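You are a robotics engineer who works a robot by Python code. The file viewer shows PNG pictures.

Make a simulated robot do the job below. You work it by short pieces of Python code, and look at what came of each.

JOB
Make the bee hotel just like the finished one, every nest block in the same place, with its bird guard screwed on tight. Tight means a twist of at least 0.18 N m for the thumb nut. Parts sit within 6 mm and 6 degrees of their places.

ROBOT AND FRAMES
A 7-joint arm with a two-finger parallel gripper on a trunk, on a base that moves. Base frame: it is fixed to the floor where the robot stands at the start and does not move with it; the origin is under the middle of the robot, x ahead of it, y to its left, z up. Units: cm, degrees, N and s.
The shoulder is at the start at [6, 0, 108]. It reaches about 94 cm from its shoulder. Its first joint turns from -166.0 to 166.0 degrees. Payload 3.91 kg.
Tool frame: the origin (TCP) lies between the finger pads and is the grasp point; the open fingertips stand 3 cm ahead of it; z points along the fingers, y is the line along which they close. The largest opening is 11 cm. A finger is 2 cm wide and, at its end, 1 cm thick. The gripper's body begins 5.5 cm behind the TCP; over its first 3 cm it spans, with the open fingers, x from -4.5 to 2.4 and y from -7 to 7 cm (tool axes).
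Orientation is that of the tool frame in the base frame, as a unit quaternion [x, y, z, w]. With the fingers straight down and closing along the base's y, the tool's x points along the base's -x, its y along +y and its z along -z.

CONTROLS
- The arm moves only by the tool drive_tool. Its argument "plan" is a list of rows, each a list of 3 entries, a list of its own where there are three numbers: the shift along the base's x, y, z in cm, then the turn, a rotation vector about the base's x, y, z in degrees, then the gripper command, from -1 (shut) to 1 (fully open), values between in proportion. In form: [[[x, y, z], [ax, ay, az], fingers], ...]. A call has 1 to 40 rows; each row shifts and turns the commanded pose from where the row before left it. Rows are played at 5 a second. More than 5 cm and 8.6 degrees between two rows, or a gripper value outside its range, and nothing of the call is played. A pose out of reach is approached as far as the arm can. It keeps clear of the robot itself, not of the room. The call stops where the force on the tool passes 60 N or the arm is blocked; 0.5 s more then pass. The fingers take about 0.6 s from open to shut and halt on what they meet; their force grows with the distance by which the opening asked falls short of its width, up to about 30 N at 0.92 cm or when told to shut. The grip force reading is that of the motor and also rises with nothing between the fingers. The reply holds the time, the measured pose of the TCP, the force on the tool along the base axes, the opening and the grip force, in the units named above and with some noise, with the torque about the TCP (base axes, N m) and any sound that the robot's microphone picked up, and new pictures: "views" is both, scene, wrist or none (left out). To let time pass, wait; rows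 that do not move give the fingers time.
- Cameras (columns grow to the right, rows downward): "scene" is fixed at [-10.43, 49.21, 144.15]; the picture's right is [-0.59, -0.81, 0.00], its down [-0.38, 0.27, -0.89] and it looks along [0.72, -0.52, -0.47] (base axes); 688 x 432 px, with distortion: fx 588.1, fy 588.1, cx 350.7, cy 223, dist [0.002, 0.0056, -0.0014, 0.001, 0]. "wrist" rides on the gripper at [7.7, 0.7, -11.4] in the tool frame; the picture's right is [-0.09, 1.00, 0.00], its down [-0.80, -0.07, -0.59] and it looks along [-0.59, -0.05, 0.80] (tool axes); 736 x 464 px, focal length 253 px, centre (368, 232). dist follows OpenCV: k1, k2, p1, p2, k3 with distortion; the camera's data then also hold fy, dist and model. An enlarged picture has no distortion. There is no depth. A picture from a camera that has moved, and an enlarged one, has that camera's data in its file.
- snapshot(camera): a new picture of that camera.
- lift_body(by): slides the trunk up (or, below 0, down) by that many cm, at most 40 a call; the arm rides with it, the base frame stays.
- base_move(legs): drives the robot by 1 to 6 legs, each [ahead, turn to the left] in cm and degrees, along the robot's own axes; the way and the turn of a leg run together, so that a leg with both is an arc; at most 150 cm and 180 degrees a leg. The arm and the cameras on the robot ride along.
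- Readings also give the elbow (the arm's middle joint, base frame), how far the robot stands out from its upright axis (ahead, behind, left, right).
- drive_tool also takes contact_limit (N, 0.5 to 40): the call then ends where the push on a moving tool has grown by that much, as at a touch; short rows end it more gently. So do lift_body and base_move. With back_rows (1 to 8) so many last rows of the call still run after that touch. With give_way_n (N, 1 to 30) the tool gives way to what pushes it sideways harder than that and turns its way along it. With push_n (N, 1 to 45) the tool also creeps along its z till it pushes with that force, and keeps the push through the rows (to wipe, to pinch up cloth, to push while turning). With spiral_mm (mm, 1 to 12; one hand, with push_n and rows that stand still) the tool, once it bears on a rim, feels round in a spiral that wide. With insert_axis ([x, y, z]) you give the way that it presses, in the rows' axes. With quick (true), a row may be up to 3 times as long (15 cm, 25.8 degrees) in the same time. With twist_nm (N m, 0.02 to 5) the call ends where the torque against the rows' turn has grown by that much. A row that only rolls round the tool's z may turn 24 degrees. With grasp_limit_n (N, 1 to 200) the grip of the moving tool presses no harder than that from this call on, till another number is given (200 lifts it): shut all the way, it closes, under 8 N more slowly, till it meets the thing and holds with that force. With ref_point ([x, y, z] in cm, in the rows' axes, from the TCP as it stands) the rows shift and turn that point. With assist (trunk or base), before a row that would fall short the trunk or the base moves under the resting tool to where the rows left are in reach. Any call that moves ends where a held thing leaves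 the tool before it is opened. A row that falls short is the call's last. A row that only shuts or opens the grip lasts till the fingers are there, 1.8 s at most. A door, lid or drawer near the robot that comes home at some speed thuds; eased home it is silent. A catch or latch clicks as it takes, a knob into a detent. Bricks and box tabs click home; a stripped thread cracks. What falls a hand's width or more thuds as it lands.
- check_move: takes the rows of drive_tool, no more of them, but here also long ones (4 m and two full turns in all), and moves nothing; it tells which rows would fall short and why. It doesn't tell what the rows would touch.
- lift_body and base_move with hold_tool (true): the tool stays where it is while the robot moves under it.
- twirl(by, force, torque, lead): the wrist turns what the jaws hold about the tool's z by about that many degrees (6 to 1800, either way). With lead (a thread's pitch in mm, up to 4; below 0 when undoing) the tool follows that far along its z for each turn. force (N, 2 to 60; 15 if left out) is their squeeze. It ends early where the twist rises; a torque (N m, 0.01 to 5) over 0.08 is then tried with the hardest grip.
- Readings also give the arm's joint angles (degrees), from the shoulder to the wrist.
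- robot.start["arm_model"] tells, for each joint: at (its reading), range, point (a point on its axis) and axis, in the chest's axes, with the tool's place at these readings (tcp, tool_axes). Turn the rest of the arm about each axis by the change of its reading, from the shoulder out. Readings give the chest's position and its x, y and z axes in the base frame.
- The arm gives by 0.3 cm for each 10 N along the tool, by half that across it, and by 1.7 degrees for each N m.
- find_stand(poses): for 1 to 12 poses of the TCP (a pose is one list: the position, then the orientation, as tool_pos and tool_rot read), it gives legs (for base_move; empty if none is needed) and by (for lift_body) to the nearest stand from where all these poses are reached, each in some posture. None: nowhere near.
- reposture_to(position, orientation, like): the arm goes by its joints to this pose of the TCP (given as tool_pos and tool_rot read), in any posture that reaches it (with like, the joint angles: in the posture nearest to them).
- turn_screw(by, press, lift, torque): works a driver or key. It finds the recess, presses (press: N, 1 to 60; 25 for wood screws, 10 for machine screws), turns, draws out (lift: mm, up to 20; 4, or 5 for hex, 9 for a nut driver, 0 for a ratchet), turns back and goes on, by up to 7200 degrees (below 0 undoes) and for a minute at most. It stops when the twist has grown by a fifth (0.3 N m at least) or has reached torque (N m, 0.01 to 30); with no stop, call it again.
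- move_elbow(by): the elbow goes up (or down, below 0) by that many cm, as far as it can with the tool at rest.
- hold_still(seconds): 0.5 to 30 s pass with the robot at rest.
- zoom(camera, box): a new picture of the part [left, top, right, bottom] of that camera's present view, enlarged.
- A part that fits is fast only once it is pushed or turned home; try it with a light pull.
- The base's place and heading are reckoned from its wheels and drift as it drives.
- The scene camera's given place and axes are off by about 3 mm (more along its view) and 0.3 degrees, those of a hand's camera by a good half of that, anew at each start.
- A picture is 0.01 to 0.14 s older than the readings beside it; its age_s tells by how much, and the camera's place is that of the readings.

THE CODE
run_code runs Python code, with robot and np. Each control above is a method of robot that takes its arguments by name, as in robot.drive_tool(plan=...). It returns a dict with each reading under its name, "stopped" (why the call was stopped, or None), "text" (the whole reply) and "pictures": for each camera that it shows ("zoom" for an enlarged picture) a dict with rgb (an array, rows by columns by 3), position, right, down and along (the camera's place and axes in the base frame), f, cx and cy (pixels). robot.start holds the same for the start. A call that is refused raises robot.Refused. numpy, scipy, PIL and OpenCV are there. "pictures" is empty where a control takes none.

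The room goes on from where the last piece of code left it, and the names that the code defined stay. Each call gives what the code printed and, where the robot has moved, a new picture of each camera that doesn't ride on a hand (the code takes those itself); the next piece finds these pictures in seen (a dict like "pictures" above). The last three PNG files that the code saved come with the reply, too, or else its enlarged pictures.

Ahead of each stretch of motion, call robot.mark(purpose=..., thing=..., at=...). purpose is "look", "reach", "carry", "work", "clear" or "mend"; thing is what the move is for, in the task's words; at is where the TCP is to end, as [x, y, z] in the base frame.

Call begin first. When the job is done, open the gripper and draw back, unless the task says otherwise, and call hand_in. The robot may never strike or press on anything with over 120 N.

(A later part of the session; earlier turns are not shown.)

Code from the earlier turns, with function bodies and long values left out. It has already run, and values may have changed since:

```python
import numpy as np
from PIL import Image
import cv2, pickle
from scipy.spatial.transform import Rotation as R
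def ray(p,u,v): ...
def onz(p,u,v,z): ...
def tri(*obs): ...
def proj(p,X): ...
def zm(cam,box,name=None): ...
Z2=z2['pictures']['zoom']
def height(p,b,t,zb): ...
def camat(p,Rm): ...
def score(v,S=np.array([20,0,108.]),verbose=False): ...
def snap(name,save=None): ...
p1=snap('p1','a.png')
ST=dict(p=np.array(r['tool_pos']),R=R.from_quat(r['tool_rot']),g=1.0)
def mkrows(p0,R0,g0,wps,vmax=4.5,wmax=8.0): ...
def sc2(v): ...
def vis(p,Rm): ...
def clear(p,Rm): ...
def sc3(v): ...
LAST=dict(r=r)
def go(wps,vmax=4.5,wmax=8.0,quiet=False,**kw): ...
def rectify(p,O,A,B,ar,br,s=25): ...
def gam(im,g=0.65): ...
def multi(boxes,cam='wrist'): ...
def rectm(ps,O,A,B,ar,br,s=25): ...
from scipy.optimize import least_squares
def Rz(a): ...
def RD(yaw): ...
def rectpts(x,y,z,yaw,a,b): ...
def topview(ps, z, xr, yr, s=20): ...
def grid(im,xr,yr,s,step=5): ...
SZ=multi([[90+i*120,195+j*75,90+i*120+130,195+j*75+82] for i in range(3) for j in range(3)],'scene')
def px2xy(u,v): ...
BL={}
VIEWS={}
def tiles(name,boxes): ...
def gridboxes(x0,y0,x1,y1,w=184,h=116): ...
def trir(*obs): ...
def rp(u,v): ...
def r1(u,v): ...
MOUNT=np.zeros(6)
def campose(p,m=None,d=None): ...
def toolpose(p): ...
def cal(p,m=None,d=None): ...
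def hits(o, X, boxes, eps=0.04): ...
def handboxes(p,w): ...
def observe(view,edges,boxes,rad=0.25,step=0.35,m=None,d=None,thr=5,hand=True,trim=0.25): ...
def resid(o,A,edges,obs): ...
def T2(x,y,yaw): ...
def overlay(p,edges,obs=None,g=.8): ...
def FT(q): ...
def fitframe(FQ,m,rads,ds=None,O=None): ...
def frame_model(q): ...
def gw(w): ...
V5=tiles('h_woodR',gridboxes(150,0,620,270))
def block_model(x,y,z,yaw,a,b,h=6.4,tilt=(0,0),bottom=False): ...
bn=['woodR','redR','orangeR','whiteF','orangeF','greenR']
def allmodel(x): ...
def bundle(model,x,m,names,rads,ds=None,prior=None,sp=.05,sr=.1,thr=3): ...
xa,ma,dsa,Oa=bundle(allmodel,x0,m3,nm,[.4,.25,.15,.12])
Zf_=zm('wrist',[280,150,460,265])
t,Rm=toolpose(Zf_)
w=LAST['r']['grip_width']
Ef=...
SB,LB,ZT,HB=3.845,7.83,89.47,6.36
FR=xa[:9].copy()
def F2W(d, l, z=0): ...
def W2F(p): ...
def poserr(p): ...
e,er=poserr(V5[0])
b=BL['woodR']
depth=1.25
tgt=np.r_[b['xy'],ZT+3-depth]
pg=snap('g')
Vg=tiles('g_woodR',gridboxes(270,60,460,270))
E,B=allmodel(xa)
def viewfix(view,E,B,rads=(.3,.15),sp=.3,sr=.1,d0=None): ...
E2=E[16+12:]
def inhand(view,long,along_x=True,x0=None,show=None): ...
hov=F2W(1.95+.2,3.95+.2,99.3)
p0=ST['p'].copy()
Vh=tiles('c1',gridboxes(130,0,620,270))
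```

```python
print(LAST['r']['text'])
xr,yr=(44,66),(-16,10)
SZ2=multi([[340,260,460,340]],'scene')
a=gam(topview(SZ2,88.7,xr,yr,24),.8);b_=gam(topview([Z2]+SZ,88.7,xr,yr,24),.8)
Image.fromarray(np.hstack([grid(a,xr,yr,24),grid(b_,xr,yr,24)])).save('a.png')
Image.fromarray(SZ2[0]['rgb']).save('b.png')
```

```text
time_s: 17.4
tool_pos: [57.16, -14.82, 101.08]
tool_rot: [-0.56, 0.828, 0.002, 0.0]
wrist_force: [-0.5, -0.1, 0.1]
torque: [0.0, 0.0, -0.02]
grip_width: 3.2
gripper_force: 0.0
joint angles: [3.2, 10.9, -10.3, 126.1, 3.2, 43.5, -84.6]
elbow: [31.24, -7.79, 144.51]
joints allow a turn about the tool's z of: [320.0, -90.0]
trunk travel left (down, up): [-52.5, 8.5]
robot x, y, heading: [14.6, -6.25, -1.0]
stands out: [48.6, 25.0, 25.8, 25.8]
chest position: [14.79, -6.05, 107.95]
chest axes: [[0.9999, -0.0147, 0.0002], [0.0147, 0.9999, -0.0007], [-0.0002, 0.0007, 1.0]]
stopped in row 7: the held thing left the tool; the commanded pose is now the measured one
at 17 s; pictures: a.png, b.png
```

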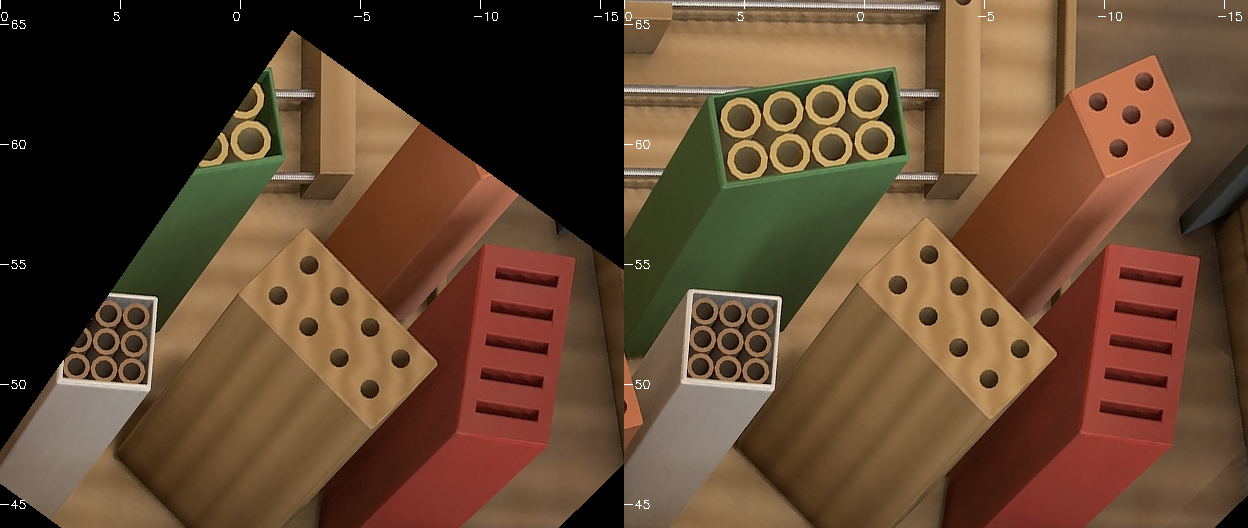

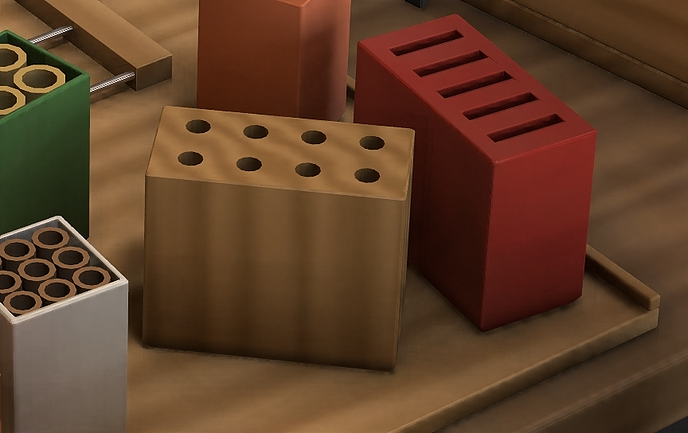

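```python
def fitblock(view,k,rads=(.4,.2,.12),others=True,z=None,show=None):
    b=BL[k];z=ZT if z is None else z;x=np.r_[b['xy'],b['yaw']];a=LB if b['long'] else SB
    OB=[]
    if others:
        for k2,b2 in BL.items():
            if k2!=k and np.linalg.norm(b2['xy']-b['xy'])<14: OB+=block_model(*b2['xy'],z,b2['yaw'],LB if b2['long'] else SB,SB,HB)[1]
    for rad in rads:
        E,B=block_model(x[0],x[1],z,x[2],a,SB,HB);O=observe(view,E,B+OB,rad,step=.2,thr=3,trim=.2)
        def f(x):
            r=resid(*campose(view['ps'][0]),block_model(x[0],x[1],z,x[2],a,SB,HB)[0],O)/.04
            return np.r_[np.sign(r)*np.sqrt(np.log1p(r*r)),(x-np.r_[b['xy'],b['yaw']])/[1,1,5]]
        s=least_squares(f,x);x=s.x
    E=block_model(x[0],x[1],z,x[2],a,SB,HB)[0];rr=np.abs(resid(*campose(view['ps'][0]),E,O))
    if show: Image.fromarray(overlay(cal(zm('wrist',[230,60,510,270])),E,O)).save(show)
    return x,len(O),float((rr<.05).mean())
b=BL['woodR'];b['xy']=b['xy']+[-.42,-.17]
robot.mark(purpose='mend',thing='wood nest block',at=[float(b['xy'][0]),float(b['xy'][1]),91.05])
r=go([(np.r_[b['xy']+[.8,-1.8],97.],RD(b['yaw']+3),gw(5.6)),(np.r_[b['xy'],94.],RD(b['yaw']))])
tiles('h2',gridboxes(270,60,460,270));e,er=poserr(VIEWS['h2']['ps'][0]);print(e,er)
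x,n,q=fitblock(VIEWS['h2'],'woodR',show='a.png');print(x,n,q,b)
assert q>.6 and n>60
b.update(xy=x[:2],yaw=x[2]);tgt=np.r_[b['xy'],ZT+3-1.4]
r=go([(tgt-e,RD(b['yaw']-er[2]),None,1.6),(tgt-e,None)])
pg=snap('g');print('at grasp',toolpose(pg)[0]-tgt,poserr(pg))
r=go([(ST['p'],None,-1.),(ST['p'],None)])
print(r['text'])
tiles('g2',gridboxes(270,60,460,270));print(inhand(VIEWS['g2'],True,x0=[0,0,1.6,0,0,0]))
r=go([(ST['p']+[0,0,2.],None,None,1.0)])
print(r['text'])
tiles('g3',gridboxes(270,60,460,270));print(inhand(VIEWS['g3'],True,x0=[0,0,1.6,0,0,0],show='b.png'))
```

```text
t 18.8 stop None pos [52.63, -4.08, 94.36] err [0.142 0.108 0.36 ] rerr [-0.106 -0.043 -0.083] F [-0.7, 0.4, 0.7] w 5.6 0.1 J [-11.4, 13.3, -7.3, 139.4, 3.6, 27.4, -44.1]
[0.142 0.064 0.32 ] [ 0.065 -0.039 -0.221]
[52.54  -3.934 44.969] 161 0.937888198757764 {'xy': array([52.488, -4.188]), 'yaw': np.float64(44.49384118441999), 'long': np.True_}
t 19.8 stop None pos [52.48, -4.06, 90.97] err [ 0.083 -0.062  0.22 ] rerr [ 0.     0.    -0.268] F [0.2, -0.3, 0.4] w 5.6 0.1 J [-10.1, 18.9, -5.7, 140.3, 5.2, 21.0, -45.9]
at grasp [ 0.142 -0.162 -0.18 ] (array([ 0.284, -0.098,  0.14 ]), array([ 0.02 , -0.178, -0.378]))
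t 20.5 stop None pos [52.47, -4.04, 90.97] err [ 0.073 -0.042  0.22 ] rerr [-0.106 -0.044 -0.268] F [-0.6, -0.2, 0.3] w 3.84 30.2 J [-10.2, 18.9, -5.8, 140.3, 5.2, 20.8, -45.9]
time_s: 20.5
tool_pos: [52.47, -4.04, 90.97]
tool_rot: [-0.382, 0.924, -0.001, 0.0]
wrist_force: [-0.6, -0.2, 0.3]
mean force: [-0.57, -0.13, 0.46]
torque: [0.02, -0.05, -0.02]
grip_width: 3.84
gripper_force: 30.2
joint angles: [-10.2, 18.9, -5.8, 140.3, 5.2, 20.8, -45.9]
elbow: [36.55, -4.18, 142.55]
joints allow a turn about the tool's z of: [280.0, -200.0]
trunk travel left (down, up): [-52.5, 8.5]
robot x, y, heading: [14.62, -6.25, -1.1]
stands out: [43.4, 25.0, 25.8, 25.8]
chest position: [14.71, -6.09, 107.99]
chest axes: [[0.9999, -0.0152, 0.0], [0.0152, 0.9999, -0.0001], [0.0, 0.0001, 1.0]]
(array([-0.028,  0.028,  1.466,  0.02 ,  0.428,  0.026]), 144)
t 21.4 stop None pos [52.43, -4.13, 92.79] err [ 0.033 -0.132  0.04 ] rerr [ 0.     0.    -0.268] F [-0.8, -0.5, -0.6] w 3.84 30.2 J [-10.7, 15.5, -6.5, 140.0, 4.1, 24.6, -45.0]
time_s: 21.4
tool_pos: [52.43, -4.13, 92.79]
tool_rot: [-0.382, 0.924, 0.0, 0.0]
wrist_force: [-0.8, -0.5, -0.6]
torque: [0.02, -0.02, -0.01]
grip_width: 3.84
gripper_force: 30.2
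joint angles: [-10.7, 15.5, -6.5, 140.0, 4.1, 24.6, -45.0]
elbow: [34.43, -4.21, 143.42]
joints allow a turn about the tool's z of: [280.0, -200.0]
trunk travel left (down, up): [-52.5, 8.5]
robot x, y, heading: [14.62, -6.25, -1.1]
stands out: [43.3, 25.0, 25.8, 25.8]
chest position: [14.72, -6.09, 107.98]
chest axes: [[0.9999, -0.0151, -0.0002], [0.0151, 0.9999, 0.0], [0.0002, 0.0, 1.0]]
(array([-0.047,  0.017,  1.522, -0.125,  0.531, -0.005]), 139)
at 21 s; pictures: scene, a.png, b.png
```

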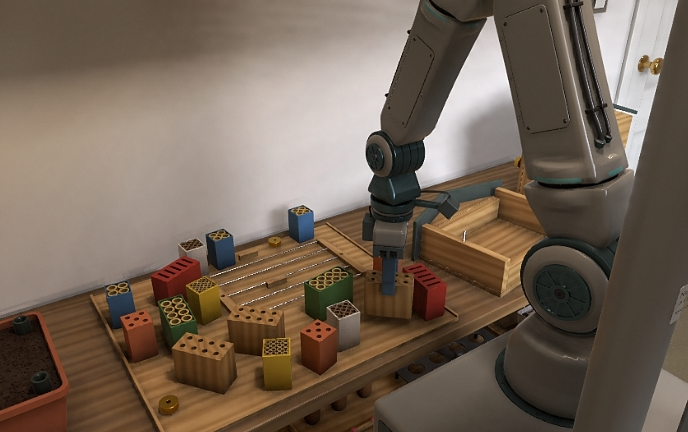

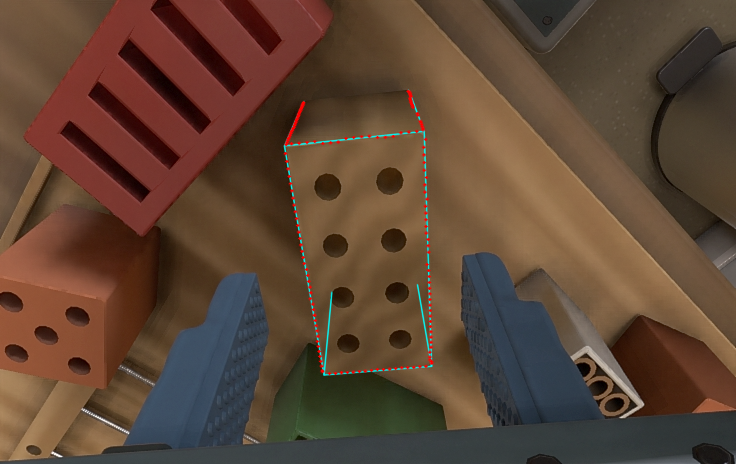

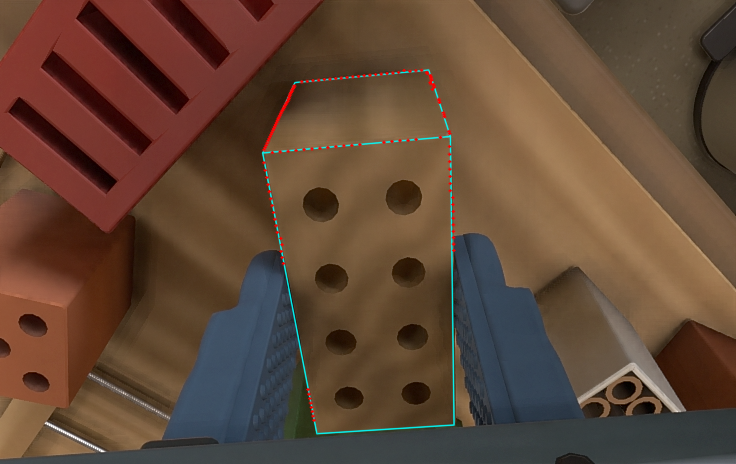

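```python
hov=F2W(1.95+.3,3.95+.3,98.2)
robot.mark(purpose='carry',thing='wood nest block',at=list(map(float,F2W(2.0,4.0,91.1))))
p0=ST['p'].copy()
r=go([(p0+[0,0,5.3],None,None,2.7),(p0+(hov-p0)*[.1,.1,0]+[0,0,8],RD(b['yaw']+6)),(np.r_[hov[:2]+[-.6,.3],100.6],RD(FR[2]+90),None,3.6),(hov,None,None,1.5),(hov,None)])
Vh=tiles('c1',gridboxes(130,0,620,270))
print(poserr(Vh[0]),inhand(VIEWS['c1'],True,x0=[0,0,1.6,0,0,0],show='b.png'))
Image.fromarray(Vh[0]['rgb']).save('c.png')
```

```text
t 24.1 stop None pos [62.52, -29.6, 98.24] err [-0.037 -0.333  0.04 ] rerr [ 0.075  0.087 -0.101] F [-0.2, 0.6, -1.2] w 3.84 29.8 J [22.0, 26.4, -7.8, 108.0, 4.8, 45.9, -131.8]
(array([ 0.083, -0.412, -0.083]), array([ 0.119,  0.09 , -0.075])) (array([-0.003,  0.037,  1.566,  0.197,  0.011, -0.213]), 147)
at 24 s; pictures: scene, b.png, c.png
```

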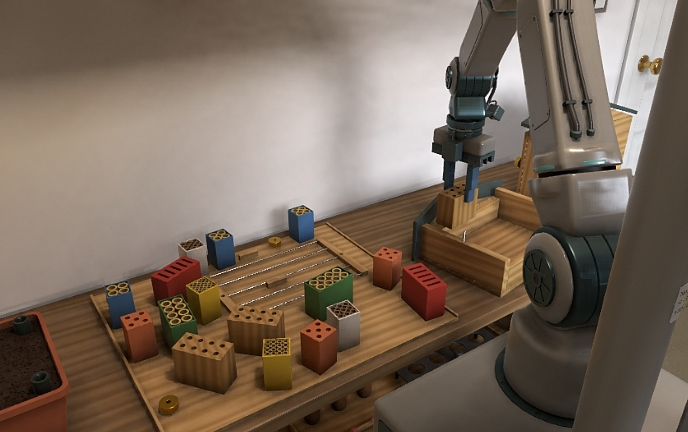

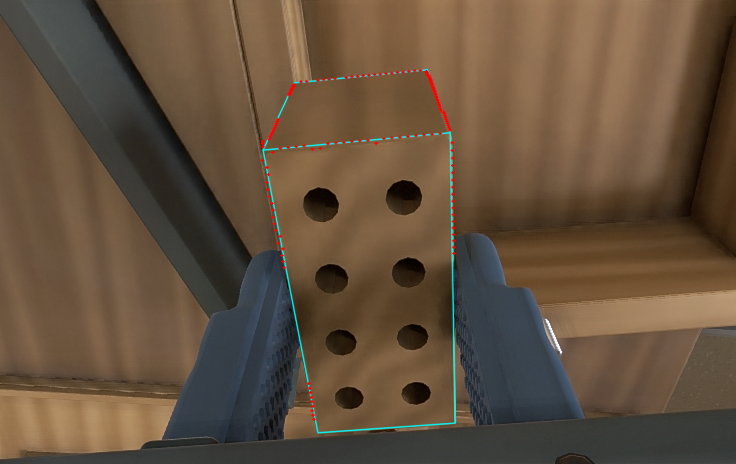

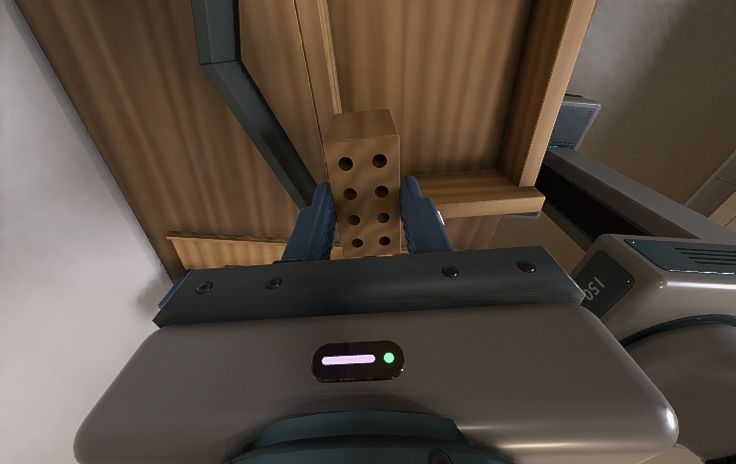

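```python
PLACED={}
def scene_model(with_blocks=True):
    q=np.r_[FR,0,0,FR[5],FR[5],FR[7],FR[5],FR[5]];E,B=frame_model(q)
    for k,v in PLACED.items():
        c=F2W(v['d'],v['l']);e,bb=block_model(c[0],c[1],ZB,FR[2]+v['yaw'],v['a'],v['b'],HB);B=B+bb
        if with_blocks:E=E+e[:4]
    return E,B
ZB=FR[8]+HB
def heldbox(view,xh,long,along_x=True,d=None):
    t,Rm=toolpose(view['ps'][0]);a,b=((LB,SB) if along_x else (SB,LB)) if long else (SB,SB)
    if d is not None:
        o=view['ps'][0]['position'];Rd=R.from_rotvec(d[3:],degrees=True);t=o+d[:3]+Rd.apply(t-o);Rm=Rd*Rm
    M=(Rm*R.from_rotvec(xh[3:],degrees=True)).as_matrix();c=t+Rm.apply(xh[:3])
    return c,M,(c+M[:,2]*HB/2,M,[a/2+.2,b/2+.2,HB/2+.2])
def locate(name,long,along_x=True,x0=None,show=None):
    view=VIEWS[name];xh,n=inhand(view,long,along_x,x0=x0 if x0 is not None else [0,0,1.6,0,0,0])
    E,B=scene_model();B=B+[heldbox(view,xh,long,along_x)[2]]
    d,n2=viewfix(view,E,B,rads=(.35,.18,.1),sp=.15,sr=.1)
    c,M,_=heldbox(view,xh,long,along_x,d);bot=c+M[:,2]*HB
    yaw=(np.degrees(np.arctan2(M[1,0],M[0,0]))-FR[2]+45)%90-45
    tilt=np.degrees(np.cross([0,0,-1.],M[:,2]))
    print(name,'inhand',xh,n,'fix',d,n2,'\n  top d,l',W2F(c),'z',round(c[2],2),'bottom d,l',W2F(bot),'z',round(bot[2],2),'yaw',round(yaw,2),'tilt',tilt[:2])
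    if show:
        O=observe(view,E,B,.1,d=d,thr=3)
        Image.fromarray(overlay(cal(zm('wrist',[160,0,590,270]),None,d),E,O)).save(show)
    return dict(xh=xh,d=d,top=c,bot=bot,yaw=yaw,tilt=tilt)
L=locate('c1',True,show='a.png')
```

```text
c1 inhand [-0.003  0.037  1.566  0.197  0.011 -0.213] 147 fix [ 0.019  0.144  0.137  0.01   0.004 -0.013] 228 
  top d,l [2.228 4.521] z 96.69 bottom d,l [2.214 4.506] z 90.33 yaw 0.13 tilt [ 0.148 -0.102]
at 24 s; pictures: a.png
```

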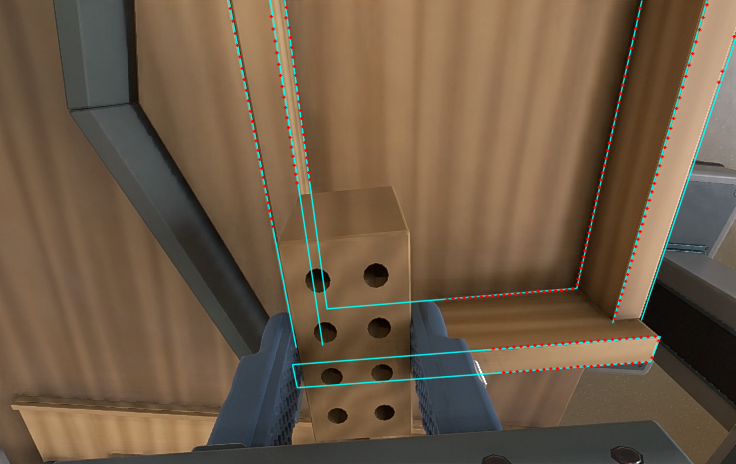

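```python
def dmove(L,d,l,zb): return F2W(d,l,zb)-L['bot']
mv=dmove(L,2.17,4.2,83.75);print(mv)
p0=ST['p'].copy()
r=go([(p0+mv*[.5,.5,.3],None,None,2.2),(p0+mv,None,None,1.7),(p0+mv,None)])
tiles('c2',gridboxes(130,0,660,270));print(poserr(VIEWS['c2']['ps'][0]),r.get('mean force'))
L=locate('c2',True,x0=L['xh'],show='a.png')
```

```text
[-0.003  0.309 -6.579]
t 25.2 stop None pos [62.58, -29.05, 91.56] err [ 0.026 -0.093 -0.061] rerr [ 0.    -0.    -0.263] F [0.9, -1.0, -1.6] w 3.84 30.0 J [22.7, 32.8, -6.2, 110.8, 5.6, 36.8, -131.9]
(array([ 0.016, -0.023, -0.003]), array([ 0.054,  0.063, -0.259])) None
c2 inhand [ 0.001  0.052  1.558  0.163 -0.007 -0.107] 164 fix [ 0.03  -0.053  0.098  0.008 -0.002  0.017] 147 
  top d,l [2.228 4.022] z 90.16 bottom d,l [2.215 4.014] z 83.8 yaw -0.14 tilt [ 0.095 -0.1  ]
at 25 s; pictures: scene, a.png
```

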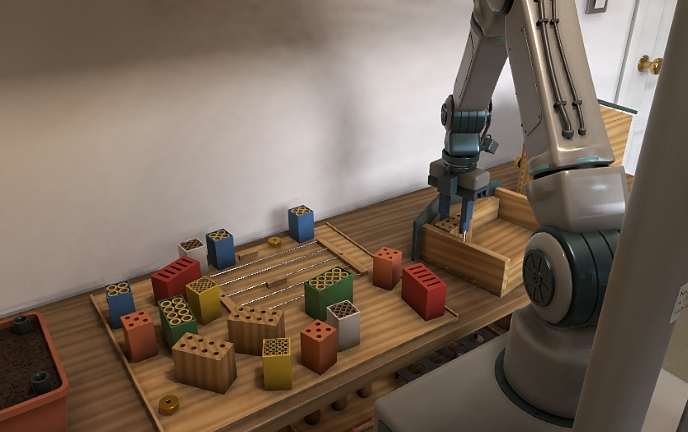

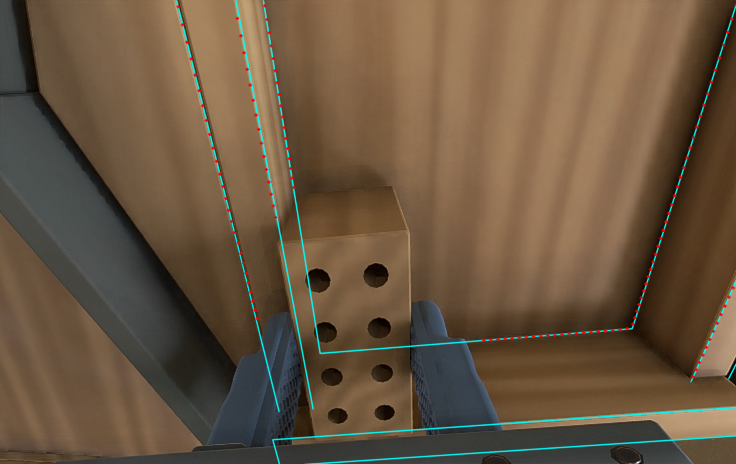

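```python
LOG=[]
def logerr(name,L):
    v=VIEWS[name];t,Rm=toolpose(v['ps'][0]);o=v['ps'][0]['position'];d=L['d'];t2=o+d[:3]+R.from_rotvec(d[3:],degrees=True).apply(t-o)
    LOG.append((name,v['cmd'][0],t2-v['cmd'][0],np.array(v['r']['tool_pos'])-v['cmd'][0],t-v['cmd'][0]));print('  true-cmd',LOG[-1][2],'read-cmd',LOG[-1][3],'pic-cmd',LOG[-1][4])
logerr('c2',L)
mv=dmove(L,2.0,4.01,83.22);print(mv)
r=go([(ST['p']+mv,Rz(-L['yaw'])*ST['R'],None,.4),(ST['p']+mv,None)])
tiles('c3',gridboxes(130,0,660,270))
L=locate('c3',True,x0=L['xh']);logerr('c3',L)
```

```text
true-cmd [ 0.044 -0.074  0.096] read-cmd [ 0.026 -0.093 -0.061] pic-cmd [ 0.016 -0.023 -0.003]
[ 0.212  0.036 -0.578]
t 25.9 stop None pos [62.71, -28.91, 91.13] err [-0.056  0.011  0.087] rerr [ 0.087 -0.075 -0.398] F [-0.6, -0.1, -1.7] w 3.84 29.9 J [22.7, 33.5, -6.1, 110.5, 5.7, 36.4, -131.8]
c3 inhand [ 0.012  0.052  1.525  0.259  0.026 -0.158] 164 fix [-0.082 -0.064  0.084  0.006  0.012  0.018] 143 
  top d,l [2.008 4.06 ] z 89.77 bottom d,l [1.982 4.047] z 83.41 yaw -0.09 tilt [ 0.151 -0.211]
  true-cmd [ 0.053 -0.105  0.25 ] read-cmd [-0.056  0.011  0.087] pic-cmd [ 0.139 -0.043  0.166]
at 26 s; pictures: scene, 182_zoom.png, 183_zoom.png, 184_zoom.png
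```

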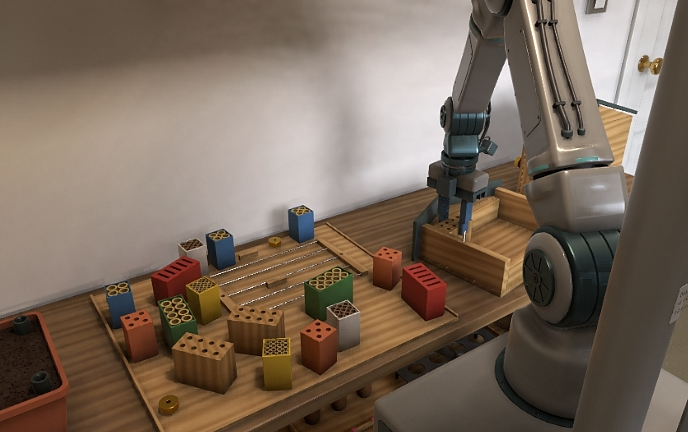

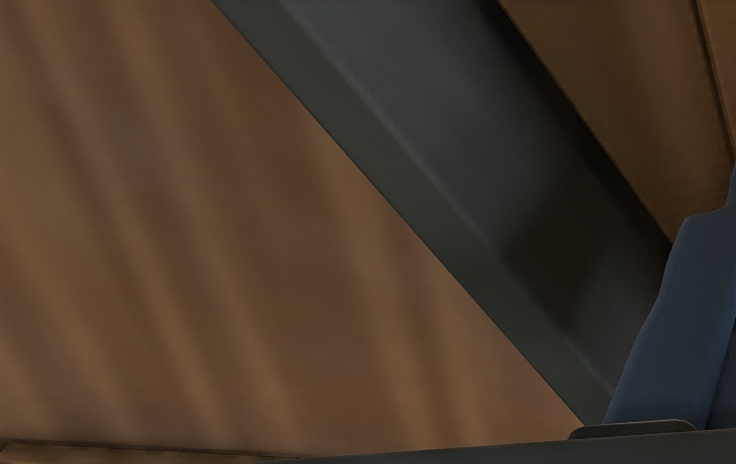

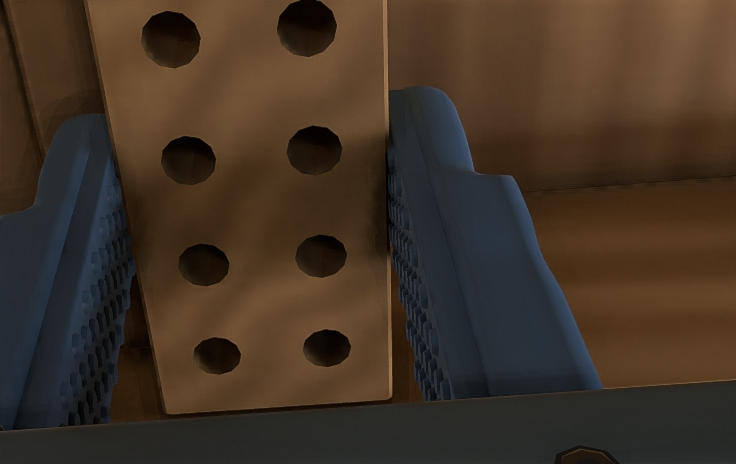

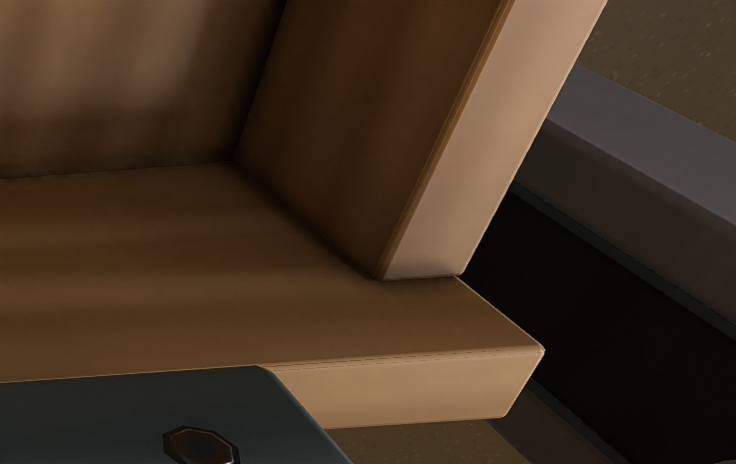

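```python
robot.mark(purpose='clear',thing='wood nest block',at=list(map(float,ST['p']+[0,0,6])))
p0=ST['p'].copy()
r=go([(p0+[0,0,-.12],None,gw(4.4)),(p0+[0,0,-.12],None,gw(5.0)),(p0+[0,0,6.],None,gw(5.6),3.1)])
tiles('r1',gridboxes(130,0,660,270))
PLACED['woodR']=dict(d=2.0,l=4.03,yaw=0.,a=SB,b=LB)
del BL['woodR']
def measure_placed(name,keys=None,show=None,box=(160,0,590,270)):
    view=VIEWS[name];keys=list(PLACED) if keys is None else keys
    x=np.r_[np.zeros(6),[[PLACED[k][q] for q in('d','l','yaw')] for k in keys][0] if len(keys)==1 else np.ravel([[PLACED[k][q] for q in('d','l','yaw')] for k in keys])];x0=x.copy()
    def setx(x):
        for i,k in enumerate(keys): PLACED[k].update(d=x[6+3*i],l=x[7+3*i],yaw=x[8+3*i])
    for rad in(.3,.15,.08):
        setx(x);E,B=scene_model();O=observe(view,E,B,rad,d=x[:6],thr=3,step=.25)
        def f(x):
            setx(x);r=resid(*campose(view['ps'][0],None,x[:6]),scene_model()[0],O)/.04
            return np.r_[np.sign(r)*np.sqrt(np.log1p(r*r))*.5,x[:3]/.12,x[3:6]/.1,(x-x0)[6:]/np.tile([.15,.15,1.5],len(keys))]
        x=least_squares(f,x).x
    setx(x);print(name,'fix',x[:6],len(O),{k:[round(float(PLACED[k][q]),2) for q in('d','l','yaw')] for k in keys})
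    if show: Image.fromarray(overlay(cal(zm('wrist',box),None,x[:6]),scene_model()[0],O)).save(show)
    return x
_=measure_placed('r1',show='a.png')
```

```text
t 27.2 stop None pos [62.43, -29.08, 97.15] err [-0.336 -0.159  0.107] rerr [ 0.    -0.    -0.398] F [-0.3, 0.4, 0.8] w 5.55 0.0 J [22.6, 26.9, -6.4, 109.2, 4.2, 44.2, -130.7]
r1 fix [ 0.037  0.117  0.221 -0.057  0.041  0.096] 432 {'woodR': [2.04, 3.93, -0.06]}
at 27 s; pictures: scene, a.png
```

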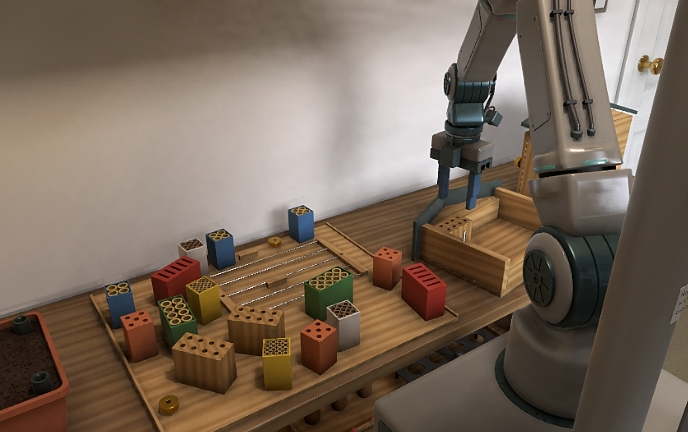

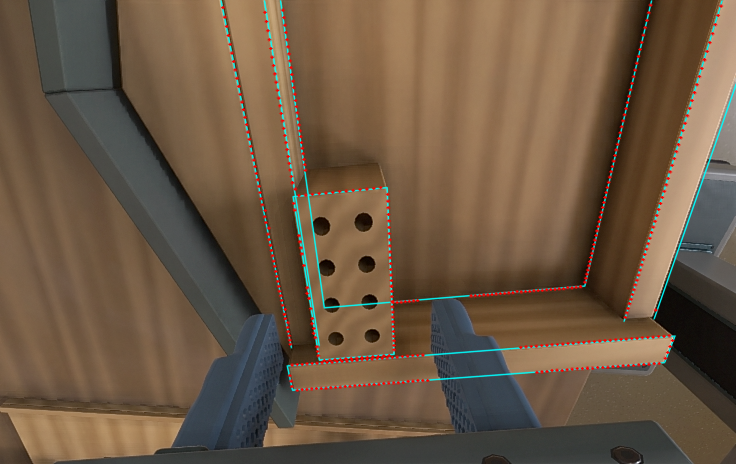

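```python
def gmodel(x):
    q=np.r_[x[:9],0,0,x[5],x[5],x[7],x[5],x[5]];E,B=frame_model(q);return E,B
def gbundle(x,m,specs,rads,sp=.1,sr=.1):
    # specs: name -> function(x) giving (edges, boxes)
    names=list(specs);ds=np.zeros((len(names),6));k=len(x)
    for rad in rads:
        O=[observe(VIEWS[n],*specs[n](x),rad,m=m,d=ds[i],thr=3) for i,n in enumerate(names)]
        def f(y):
            dd=y[k+6:].reshape(-1,6);cache={}
            for n in names:
                if id(specs[n]) not in cache: cache[id(specs[n])]=specs[n](y[:k])[0]
            r=np.concatenate([resid(*campose(VIEWS[n]['ps'][0],y[k:k+6],dd[i]),cache[id(specs[n])],O[i])/0.05 for i,n in enumerate(names)])
            return np.concatenate([np.sign(r)*np.sqrt(np.log1p(r*r))*0.4,y[k:k+3]/.15,y[k+3:k+6]/.15,(dd/np.array([sp]*3+[sr]*3)).ravel(),(y[:k]-x)/3])
        s=least_squares(f,np.r_[x,m,ds.ravel()],max_nfev=12);x=s.x[:k];m=s.x[k:k+6];ds=s.x[k+6:].reshape(-1,6)
        print(rad,[len(o) for o in O],round(s.cost,1),x[:13],m)
    return x,m,ds
def m_all(x): return allmodel(x[:31])
def m_tray(x):
    E,B=allmodel(x[:31]);return E[28:],B
def m_r1(x):
    E,B=gmodel(x);c=Rz(x[2]).apply([x[3]/2-x[31],x[4]/2-x[32],0])+[x[0],x[1],0]
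    e,b=block_model(c[0],c[1],x[8]+x[12],x[2]+x[33],x[9],x[10],x[12],bottom=True);return E+e,B+b
def mk_held(n,xh):
    hb=heldbox(VIEWS[n],xh,True)[2]
    def f(x):
        E,B=gmodel(x);return E,B+[hb]
    return f
specs={'A':m_all,'B':m_all,'1':m_all,'h_woodR':m_all,'g_woodR':m_tray,'c1':mk_held('c1',L['xh']),'c2':mk_held('c2',L['xh']),'r1':m_r1}
xg,mg,dsg=gbundle(np.r_[xa,2.04,3.95,0],MOUNT.copy(),specs,[.3,.13])
print(xg[31:]);print(dsg)
```

```text
Traceback (most recent call last):
  File "code37", line 30, in <module>
    xg,mg,dsg=gbundle(np.r_[xa,2.04,3.95,0],MOUNT.copy(),specs,[.3,.13])
              ~~~~~~~^^^^^^^^^^^^^^^^^^^^^^^^^^^^^^^^^^^^^^^^^^^^^^^^^^^
  File "code37", line 8, in gbundle
    O=[observe(VIEWS[n],*specs[n](x),rad,m=m,d=ds[i],thr=3) for i,n in enumerate(names)]
                         ~~~~~~~~^^^
  File "code37", line 18, in m_all
    def m_all(x): return allmodel(x[:31])
                         ~~~~~~~~^^^^^^^^
  File "code26", line 9, in allmodel
    e,b=block_model(x[13+3*i],x[14+3*i],zt,x[15+3*i],l if BL[k]['long'] else s,s,h,bottom=True);E=E+e;B=B+b
                                                          ~~^^^
KeyError: 'woodR'
at 27 s; pictures: none, as the robot has not moved
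```

```python
def allmodel(x):
    q=np.r_[x[:9],0,0,x[5],x[5],x[7],x[5],x[5]];E,B=frame_model(q)
    s,l,zt,h=x[9:13]
    for i,k in enumerate(bn):
        e,b=block_model(x[13+3*i],x[14+3*i],zt,x[15+3*i],l if k[:3] in('woo','red','gre') else s,s,h,bottom=True);E=E+e;B=B+b
    return E,B
xg,mg,dsg=gbundle(np.r_[xa,2.04,3.95,0],MOUNT.copy(),specs,[.3,.13])
print(xg[31:]);print(dsg)
Image.fromarray(gam(zm('wrist',[310,170,410,235])['rgb'])).save('a.png')
```

```text
0.3 [576, 381, 1155, 483, 270, 244, 163, 386] 130.4 [ 57.955 -37.916   8.584  16.173  24.165   1.528  89.689  87.875  83.033
   3.852   7.849  89.366   6.407] [0.007 0.085 0.061 0.078 0.137 0.043]
0.13 [578, 365, 1129, 480, 279, 245, 147, 376] 84.0 [ 57.967 -37.916   8.592  16.158  24.159   1.523  89.708  87.893  83.046
   3.857   7.85   89.362   6.394] [0.001 0.095 0.07  0.087 0.132 0.044]
[2.026 3.961 0.123]
[[-0.051 -0.049 -0.12  -0.07  -0.014  0.04 ]
 [ 0.002  0.019 -0.02  -0.003  0.013 -0.033]
 [ 0.005 -0.027  0.029  0.002 -0.016 -0.025]
 [ 0.04   0.027 -0.045  0.05   0.031  0.004]
 [-0.014 -0.025 -0.043 -0.004 -0.005 -0.016]
 [ 0.002  0.087  0.057  0.032 -0.005 -0.009]
 [ 0.008 -0.073  0.008 -0.011 -0.013  0.022]
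 [ 0.01   0.041  0.134 -0.005  0.023  0.036]]
at 27 s; pictures: a.png
```

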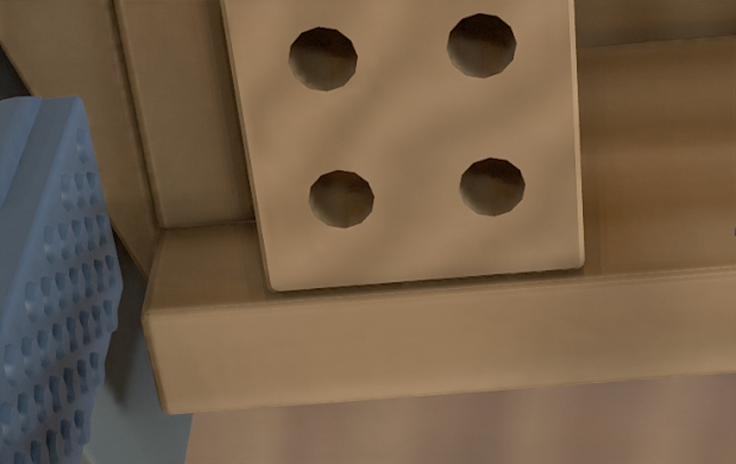

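```python
import time
MOUNT[:]=mg;FR=xg[:9].copy();SB,LB,ZT,HB=xg[9:13];ZB=FR[8]+HB
PLACED['woodR'].update(d=xg[31],l=xg[32],yaw=xg[33],a=SB,b=LB,cell=(1,1,1,2))
for k,b in BL.items():
    if k in bn: i=bn.index(k);b.update(xy=xg[13+3*i:15+3*i].copy(),yaw=xg[15+3*i])
    else: c=p1['position'];b['xy']=c[:2]+(b['xy']-c[:2])*(c[2]-ZT)/(c[2]-88.7)+[0.05,-0.03]
for k in('yellowF','woodM','greenL','orangeL','blueL','yellowB','redL'):
    x,n,q=fitblock(VIEWS['1'],k);print(k,BL[k]['xy'],round(BL[k]['yaw'],1),x,n,round(q,2))
    if q>.6: BL[k].update(xy=x[:2],yaw=x[2])
def fclear(k,psi,w=5.2,skip=()):
    b=BL[k];P=np.array([Rz(psi).apply([u,s*v,0])[:2]+b['xy'] for s in(-1,1) for u in np.linspace(-1.05,1.05,7) for v in(w/2,w/2+.5,w/2+1.05)]);m=9
    for k2,b2 in BL.items():
        if k2==k or k2 in skip: continue
        q=Rz(-b2['yaw']).apply(np.c_[P-b2['xy'],np.zeros(len(P))])[:,:2];h=np.array([3.95 if b2['long'] else 1.95,1.95])
        m=min(m,np.linalg.norm(np.maximum(np.abs(q)-h,0),axis=1).min())
    return round(float(m),2)
for k,b in BL.items():
    ps=[b['yaw']+i*(180 if b['long'] else 90) for i in(-2,-1,0,1)]
    print(k,b['xy'],[(round(float(p),1),fclear(k,p)) for p in ps if -135<p<110])
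```

```text
yellowF [50.054 17.968] -29.3 [ 50.086  18.286 -29.842] 134 0.9
woodM [58.56  16.835] 42.8 [58.629 17.156 43.632] 184 0.97
greenL [66.821 26.283] -4.7 [66.821 26.567 -5.671] 150 0.79
orangeL [68.036 32.073] -1.6 [68.127 32.364 -2.338] 97 0.99
blueL [78.045 31.813] -8.0 [78.15  32.138 -8.399] 95 0.8
yellowB [71.136 20.194] 12.0 [71.172 20.527 12.3  ] 146 0.85
redL [78.632 21.764] -66.2 [ 78.758  22.129 -66.135] 105 1.0
redR [ 51.889 -11.487] [(-8.1, 5.59)]
orangeR [ 61.366 -11.067] [(-65.8, 1.73), (24.2, 3.39)]
greenR [60.794  2.227] [(-80.8, 3.3), (99.2, 3.3)]
whiteF [51.963  5.328] [(-93.9, 2.33), (-3.9, 0.64), (86.1, 2.33)]
orangeF [49.872 11.361] [(-73.8, 2.66), (16.2, 0.26), (106.2, 2.66)]
yellowF [50.086 18.286] [(-119.8, 1.33), (-29.8, 1.35), (60.2, 1.33)]
woodM [58.629 17.156] [(43.6, 2.6)]
woodF [56.444 26.393] [(34.6, 2.65)]
greenL [66.821 26.567] [(-5.7, 0.19)]
orangeL [68.127 32.364] [(-92.3, 2.69), (-2.3, 0.24), (87.7, 2.69)]
blueL [78.15  32.138] [(-98.4, 4.33), (-8.4, 1.87), (81.6, 4.33)]
yellowB [71.172 20.527] [(-77.7, 1.85), (12.3, 0.16), (102.3, 1.85)]
redL [78.758 22.129] [(-66.1, 2.02)]
whiteB [84.941 16.302] [(-89.2, 1.49), (0.8, 0.05), (90.8, 1.49)]
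blueM [85.35  10.622] [(-86.7, 2.74), (3.3, 0.04), (93.3, 2.74)]
blueR [85.268 -7.648] [(-88.3, 9.0), (1.7, 9.0), (91.7, 9.0)]
at 27 s; pictures: none, as the robot has not moved
```

```python
TS=3.91;TL=7.91
def cur_yaw(): 
    v=ST['R'].apply([-1,0,0]);return np.degrees(np.arctan2(v[1],v[0]))
def fitblock4(view,k,rads=(.5,.25,.12),show=None):
    b=BL[k];x0=np.r_[b['xy'],b['yaw'],ZT];x=x0.copy();a=LB if b['long'] else SB;OB=[]
    for k2,b2 in BL.items():
        if k2!=k and np.linalg.norm(b2['xy']-b['xy'])<14: OB+=block_model(*b2['xy'],ZT,b2['yaw'],LB if b2['long'] else SB,SB,HB)[1]
    mod=lambda x:block_model(x[0],x[1],x[3],x[2],a,SB,HB)
    def run(x,rads):
        for rad in rads:
            E,B=mod(x);O=observe(view,E,B+OB,rad,step=.2,thr=3,trim=.2)
            def f(x):
                r=resid(*campose(view['ps'][0]),mod(x)[0],O)/.04
                return np.r_[np.sign(r)*np.sqrt(np.log1p(r*r))*.4,(x-x0)/[1,1,5,.07]]
            x=least_squares(f,x).x
        rr=np.abs(resid(*campose(view['ps'][0]),mod(x)[0],O));return x,O,int((rr<.04).sum())
    res=[run(x0+np.r_[dx,0,0],(.25,.12)) for dx in([0,0],[.25,0],[-.25,0],[0,.25],[0,-.25])]+[run(x0,rads)]
    x,O,n=max(res,key=lambda t:t[2])
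    if show: Image.fromarray(overlay(cal(zm('wrist',[250,90,490,260])),mod(x)[0],O)).save(show)
    return x,len(O),n/max(1,len(O))
NAME=dict(woo='wood',red='red',gre='green',blu='blue',yel='yellow',ora='orange',whi='white')
def thing(k): return NAME[k[:3]]+' nest block'
def fl(v): return [round(float(a),2) for a in v]
H={}
def approach(k,psi,w=5.2,via=None):
    b=BL[k];p0=ST['p'].copy();y0=cur_yaw();t=np.r_[b['xy'],93.7]
    robot.mark(purpose='reach',thing=thing(k),at=fl([*b['xy'],ZT+1.65]))
    u=p0[:2]-b['xy'];u/=np.linalg.norm(u);pre=np.r_[b['xy']+u*1.2,96.4]
    wps=[(p0+(pre-p0)*.5+[0,0,.6],RD((y0+psi)/2),gw(w))] if abs(y0-psi)>170 else []
    r=go((via or [])+wps+[(pre,RD(psi),gw(w)),(t,None,None,1.5)],vmax=4.6,wmax=8.3)
    assert not r['stopped']
    tiles('h_'+k,gridboxes(270,70,460,270));v=VIEWS['h_'+k]
    x,n,q=fitblock4(v,k,show='a.png');print(k,'fit',x,n,round(q,2),'shift',x[:2]-b['xy'],round(x[2]-b['yaw'],2))
    H.update(k=k,psi=psi+x[2]-b['yaw'],x=x,ok=(q>.6 and n>45 and np.linalg.norm(x[:2]-b['xy'])<.8),long=bool(b['long']))
    return H['ok']
def grasp(depth=1.35,vz=1.5):
    k=H['k'];x=H['x'];v=VIEWS['h_'+k];t,Rm=toolpose(v['ps'][0])
    mv=np.r_[x[:2],x[3]+3-depth]-t;xv=Rm.apply([-1,0,0]);dy=(H['psi']-np.degrees(np.arctan2(xv[1],xv[0]))+180)%360-180
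    p0=ST['p'].copy();R1=Rz(dy)*ST['R']
    r=go([(p0+mv*[1,1,.35],R1,None,vz),(p0+mv,None,None,vz),(p0+mv,None),(p0+mv,None,-1.),(p0+mv,None)])
    assert not r['stopped']
    tiles('g_'+k,gridboxes(270,70,460,270));xh,n=inhand(VIEWS['g_'+k],H['long'],x0=[0,0,3-depth,0,0,0]);print('in hand',xh,n,'depth',round(3-xh[2],2))
    H['xh']=xh
    return 3.7<r['grip_width']<4.0 and 3-xh[2]>1.1
def target(cell,gap=.05):
    r0,c0,nr,nc=cell;a=TL if nr==2 else TS;b=TL if nc==2 else TS;top=0.;left=0.
    for k,v in PLACED.items():
        r1,c1,mr,mc=v['cell'];aa=TL if mr==2 else TS;bb=TL if mc==2 else TS;s=abs(np.sin(np.radians(v['yaw'])))
        if r1+mr==r0 and c1<c0+nc and c1+mc>c0: top=max(top,v['d']+aa/2+s*bb/2)
        if c1+mc==c0 and r1<r0+nr and r1+mr>r0: left=max(left,v['l']+bb/2+s*aa/2)
    nd=FR[3]/2+(r0-1+nr/2-2)*4;nl=FR[4]/2+(c0-1+nc/2-3)*4
    d=max(top+gap+a/2,nd-.22);l=max(left+gap+b/2,nl-.27)
    rd=rl=None
    if r0+nr==5: d=(top+FR[3]-.03)/2;rd=(FR[3]-.03-top-a)/2
    if c0+nc==7: l=(left+FR[4]-.03)/2;rl=(FR[4]-.03-left-b)/2
    print('cell',cell,'top',round(top,2),'left',round(left,2),'target',round(d,2),round(l,2),'nominal',round(nd,2),round(nl,2),'play',rd,rl)
    return dict(d=d,l=l,rd=rd,rl=rl,cell=cell,a=LB if nr==2 else SB,b=LB if nc==2 else SB,od=0 if rd is not None else .35,ol=0 if rl is not None else .35)
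FTILES=gridboxes(130,0,660,270)
def carry(cell,psi,show='b.png',zh=90.3):
    k=H['k'];T=target(cell);H['T']=T;H['ppsi']=psi;xh=H['xh'];R1=RD(FR[2]+psi)
    off=R1.apply(xh[:3]+[0,0,HB])
    hov=F2W(T['d']+T['od'],T['l']+T['ol'],zh)-off+[-.05,.08,-.1]
    robot.mark(purpose='carry',thing=thing(k),at=fl(F2W(T['d'],T['l'],ZB+3.15 if cell[0]>1 else ZB+1.7)))
    p0=ST['p'].copy();y0=cur_yaw();u=hov-p0;u[2]=0;n=np.linalg.norm(u);u/=n;zc=hov[2]+2.6
    wps=[(p0+[0,0,1.5],None,None,1.5),(p0+[0,0,7.3],None,None,3),(np.r_[(p0+u*2.5)[:2],zc],RD(y0+np.clip(FR[2]+psi-y0,-5,5))),(np.r_[(hov-u*2.2)[:2],zc],R1,None,4.2),(np.r_[hov[:2],zc-.5],None),(hov,None,None,1.1),(hov,None)]
    r=go(wps);del BL[k]
    assert not r['stopped']
    tiles('c_'+k,FTILES);H['L']=locate('c_'+k,H['long'],x0=xh,show=show);logerr('c_'+k,H['L']);H['xh']=H['L']['xh']
if approach('yellowF',-29.8) and grasp():
    carry((1,3,1,1),-90)
```

```text
t 31.2 stop None pos [50.24, 18.32, 93.63] err [ 0.154  0.034 -0.07 ] rerr [ 0.     0.    -0.107] F [-0.4, 0.9, 0.5] w 5.34 0.0 J [-57.1, 21.7, -18.8, 128.1, 13.1, 31.9, 57.4]
yellowF fit [ 50.163  18.663 -31.724  89.337] 124 0.75 shift [0.076 0.377] -1.88
t 33.2 stop None pos [50.18, 18.55, 90.75] err [ 0.172 -0.095 -0.021] rerr [0.031 0.11  0.076] F [0.6, -1.0, 1.9] w 3.8 29.6 J [-55.8, 25.8, -16.9, 128.5, 15.9, 27.7, 57.0]
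in hand [-0.05   0.021  1.531 -0.013 -0.118  0.501] 154 depth 1.47
cell (1, 3, 1, 1) top 0.0 left 7.92 target 2.0 9.93 nominal 2.08 10.08 play None None
t 37.6 stop None pos [63.42, -35.17, 98.23] err [ 0.141 -0.018  0.106] rerr [-0.398 -0.111 -0.155] F [-0.5, 0.4, -0.2] w 3.8 30.0 J [3.5, 36.9, -41.2, 100.5, 29.3, 53.5, 23.9]
c_yellowF inhand [-0.149  0.023  1.804 -0.052 -0.034  0.809] 149 fix [-0.022  0.014 -0.15  -0.025 -0.069  0.037] 320 
  top d,l [ 2.361 10.562] z 96.37 bottom d,l [ 2.341 10.622] z 89.98 yaw -1.07 tilt [-0.511 -0.266]
  true-cmd [ 0.063 -0.251  0.053] read-cmd [ 0.141 -0.018  0.106] pic-cmd [ 0.066 -0.26   0.199]
at 38 s; pictures: scene, a.png, b.png
```

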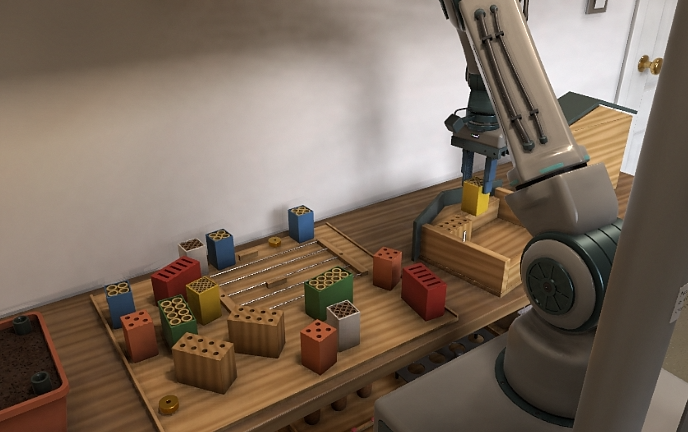

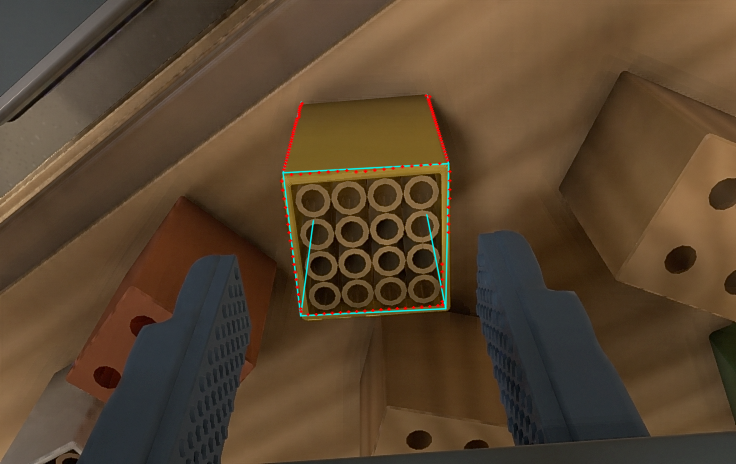

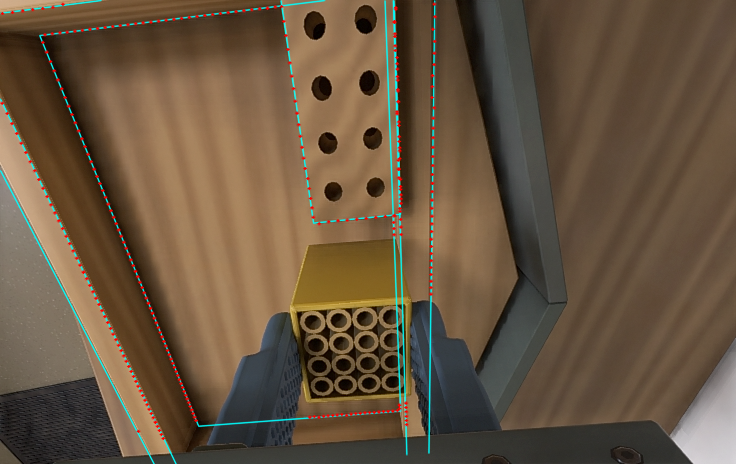

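```python
Zi=zm('wrist',[300,130,430,250]);
def relmodel(x,a,b,rim=None):
    M=R.from_rotvec(x[3:6],degrees=True).as_matrix();c=x[:3]
    P=[c+M@[u,v,0] for u,v in((-a/2,-b/2),(a/2,-b/2),(a/2,b/2),(-a/2,b/2))];Q=[p+M[:,2]*HB for p in P]
    E=[(P[i],P[(i+1)%4]) for i in range(4)]+[(P[i],Q[i]) for i in(1,2)]+[(Q[1],Q[2])]
    if rim:
        I=[c+M@[u,v,0] for u,v in((-a/2+rim,-b/2+rim),(a/2-rim,-b/2+rim),(a/2-rim,b/2-rim),(-a/2+rim,b/2-rim))];E+=[(I[i],I[(i+1)%4]) for i in range(4)]
    return E,(c+M[:,2]*HB/2,M,[a/2,b/2,HB/2])
def toW(view,E,Bx):
    t,Rm=toolpose(view['ps'][0]);M=Rm.as_matrix()
    return [(t+M@a,t+M@b) for a,b in E],[(t+M@Bx[0],M@Bx[1],Bx[2])]
Image.fromarray(gam(Zi['rgb'])).save('a.png')
Image.fromarray(overlay(cal(Zi),toW(VIEWS['c_yellowF'],*relmodel(H['xh'],SB,SB,.17))[0])).save('b.png')
vg=VIEWS['g_yellowF'];print([ (p['f'],p['cx'],p['cy']) for p in vg['ps']])
# same tool-frame window from the picture at the grasp
def towin(view,Z):
    ps=sorted(view['ps'][1:],key=lambda p:p['f']);h,w=Z['rgb'].shape[:2];u,v=np.meshgrid(np.arange(w),np.arange(h));out=np.zeros_like(Z['rgb'])
    for p in ps:
        uu=((u+.5-Z['cx'])/Z['f']*p['f']+p['cx']-.5).astype(np.float32);vv=((v+.5-Z['cy'])/Z['f']*p['f']+p['cy']-.5).astype(np.float32)
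        ok=(uu>1)&(uu<734)&(vv>1)&(vv<462);out[ok]=cv2.remap(p['rgb'],uu,vv,cv2.INTER_CUBIC)[ok]
    return out
Image.fromarray(gam(towin(vg,Zi))).save('c.png')
```

```text
[(253.3, 368.0, 232.0), (1013.4, 392.0, 648.0), (1013.4, 368.0, 648.0), (1013.4, 392.0, 312.0), (1013.4, 368.0, 312.0)]
at 38 s; pictures: a.png, b.png, c.png
```

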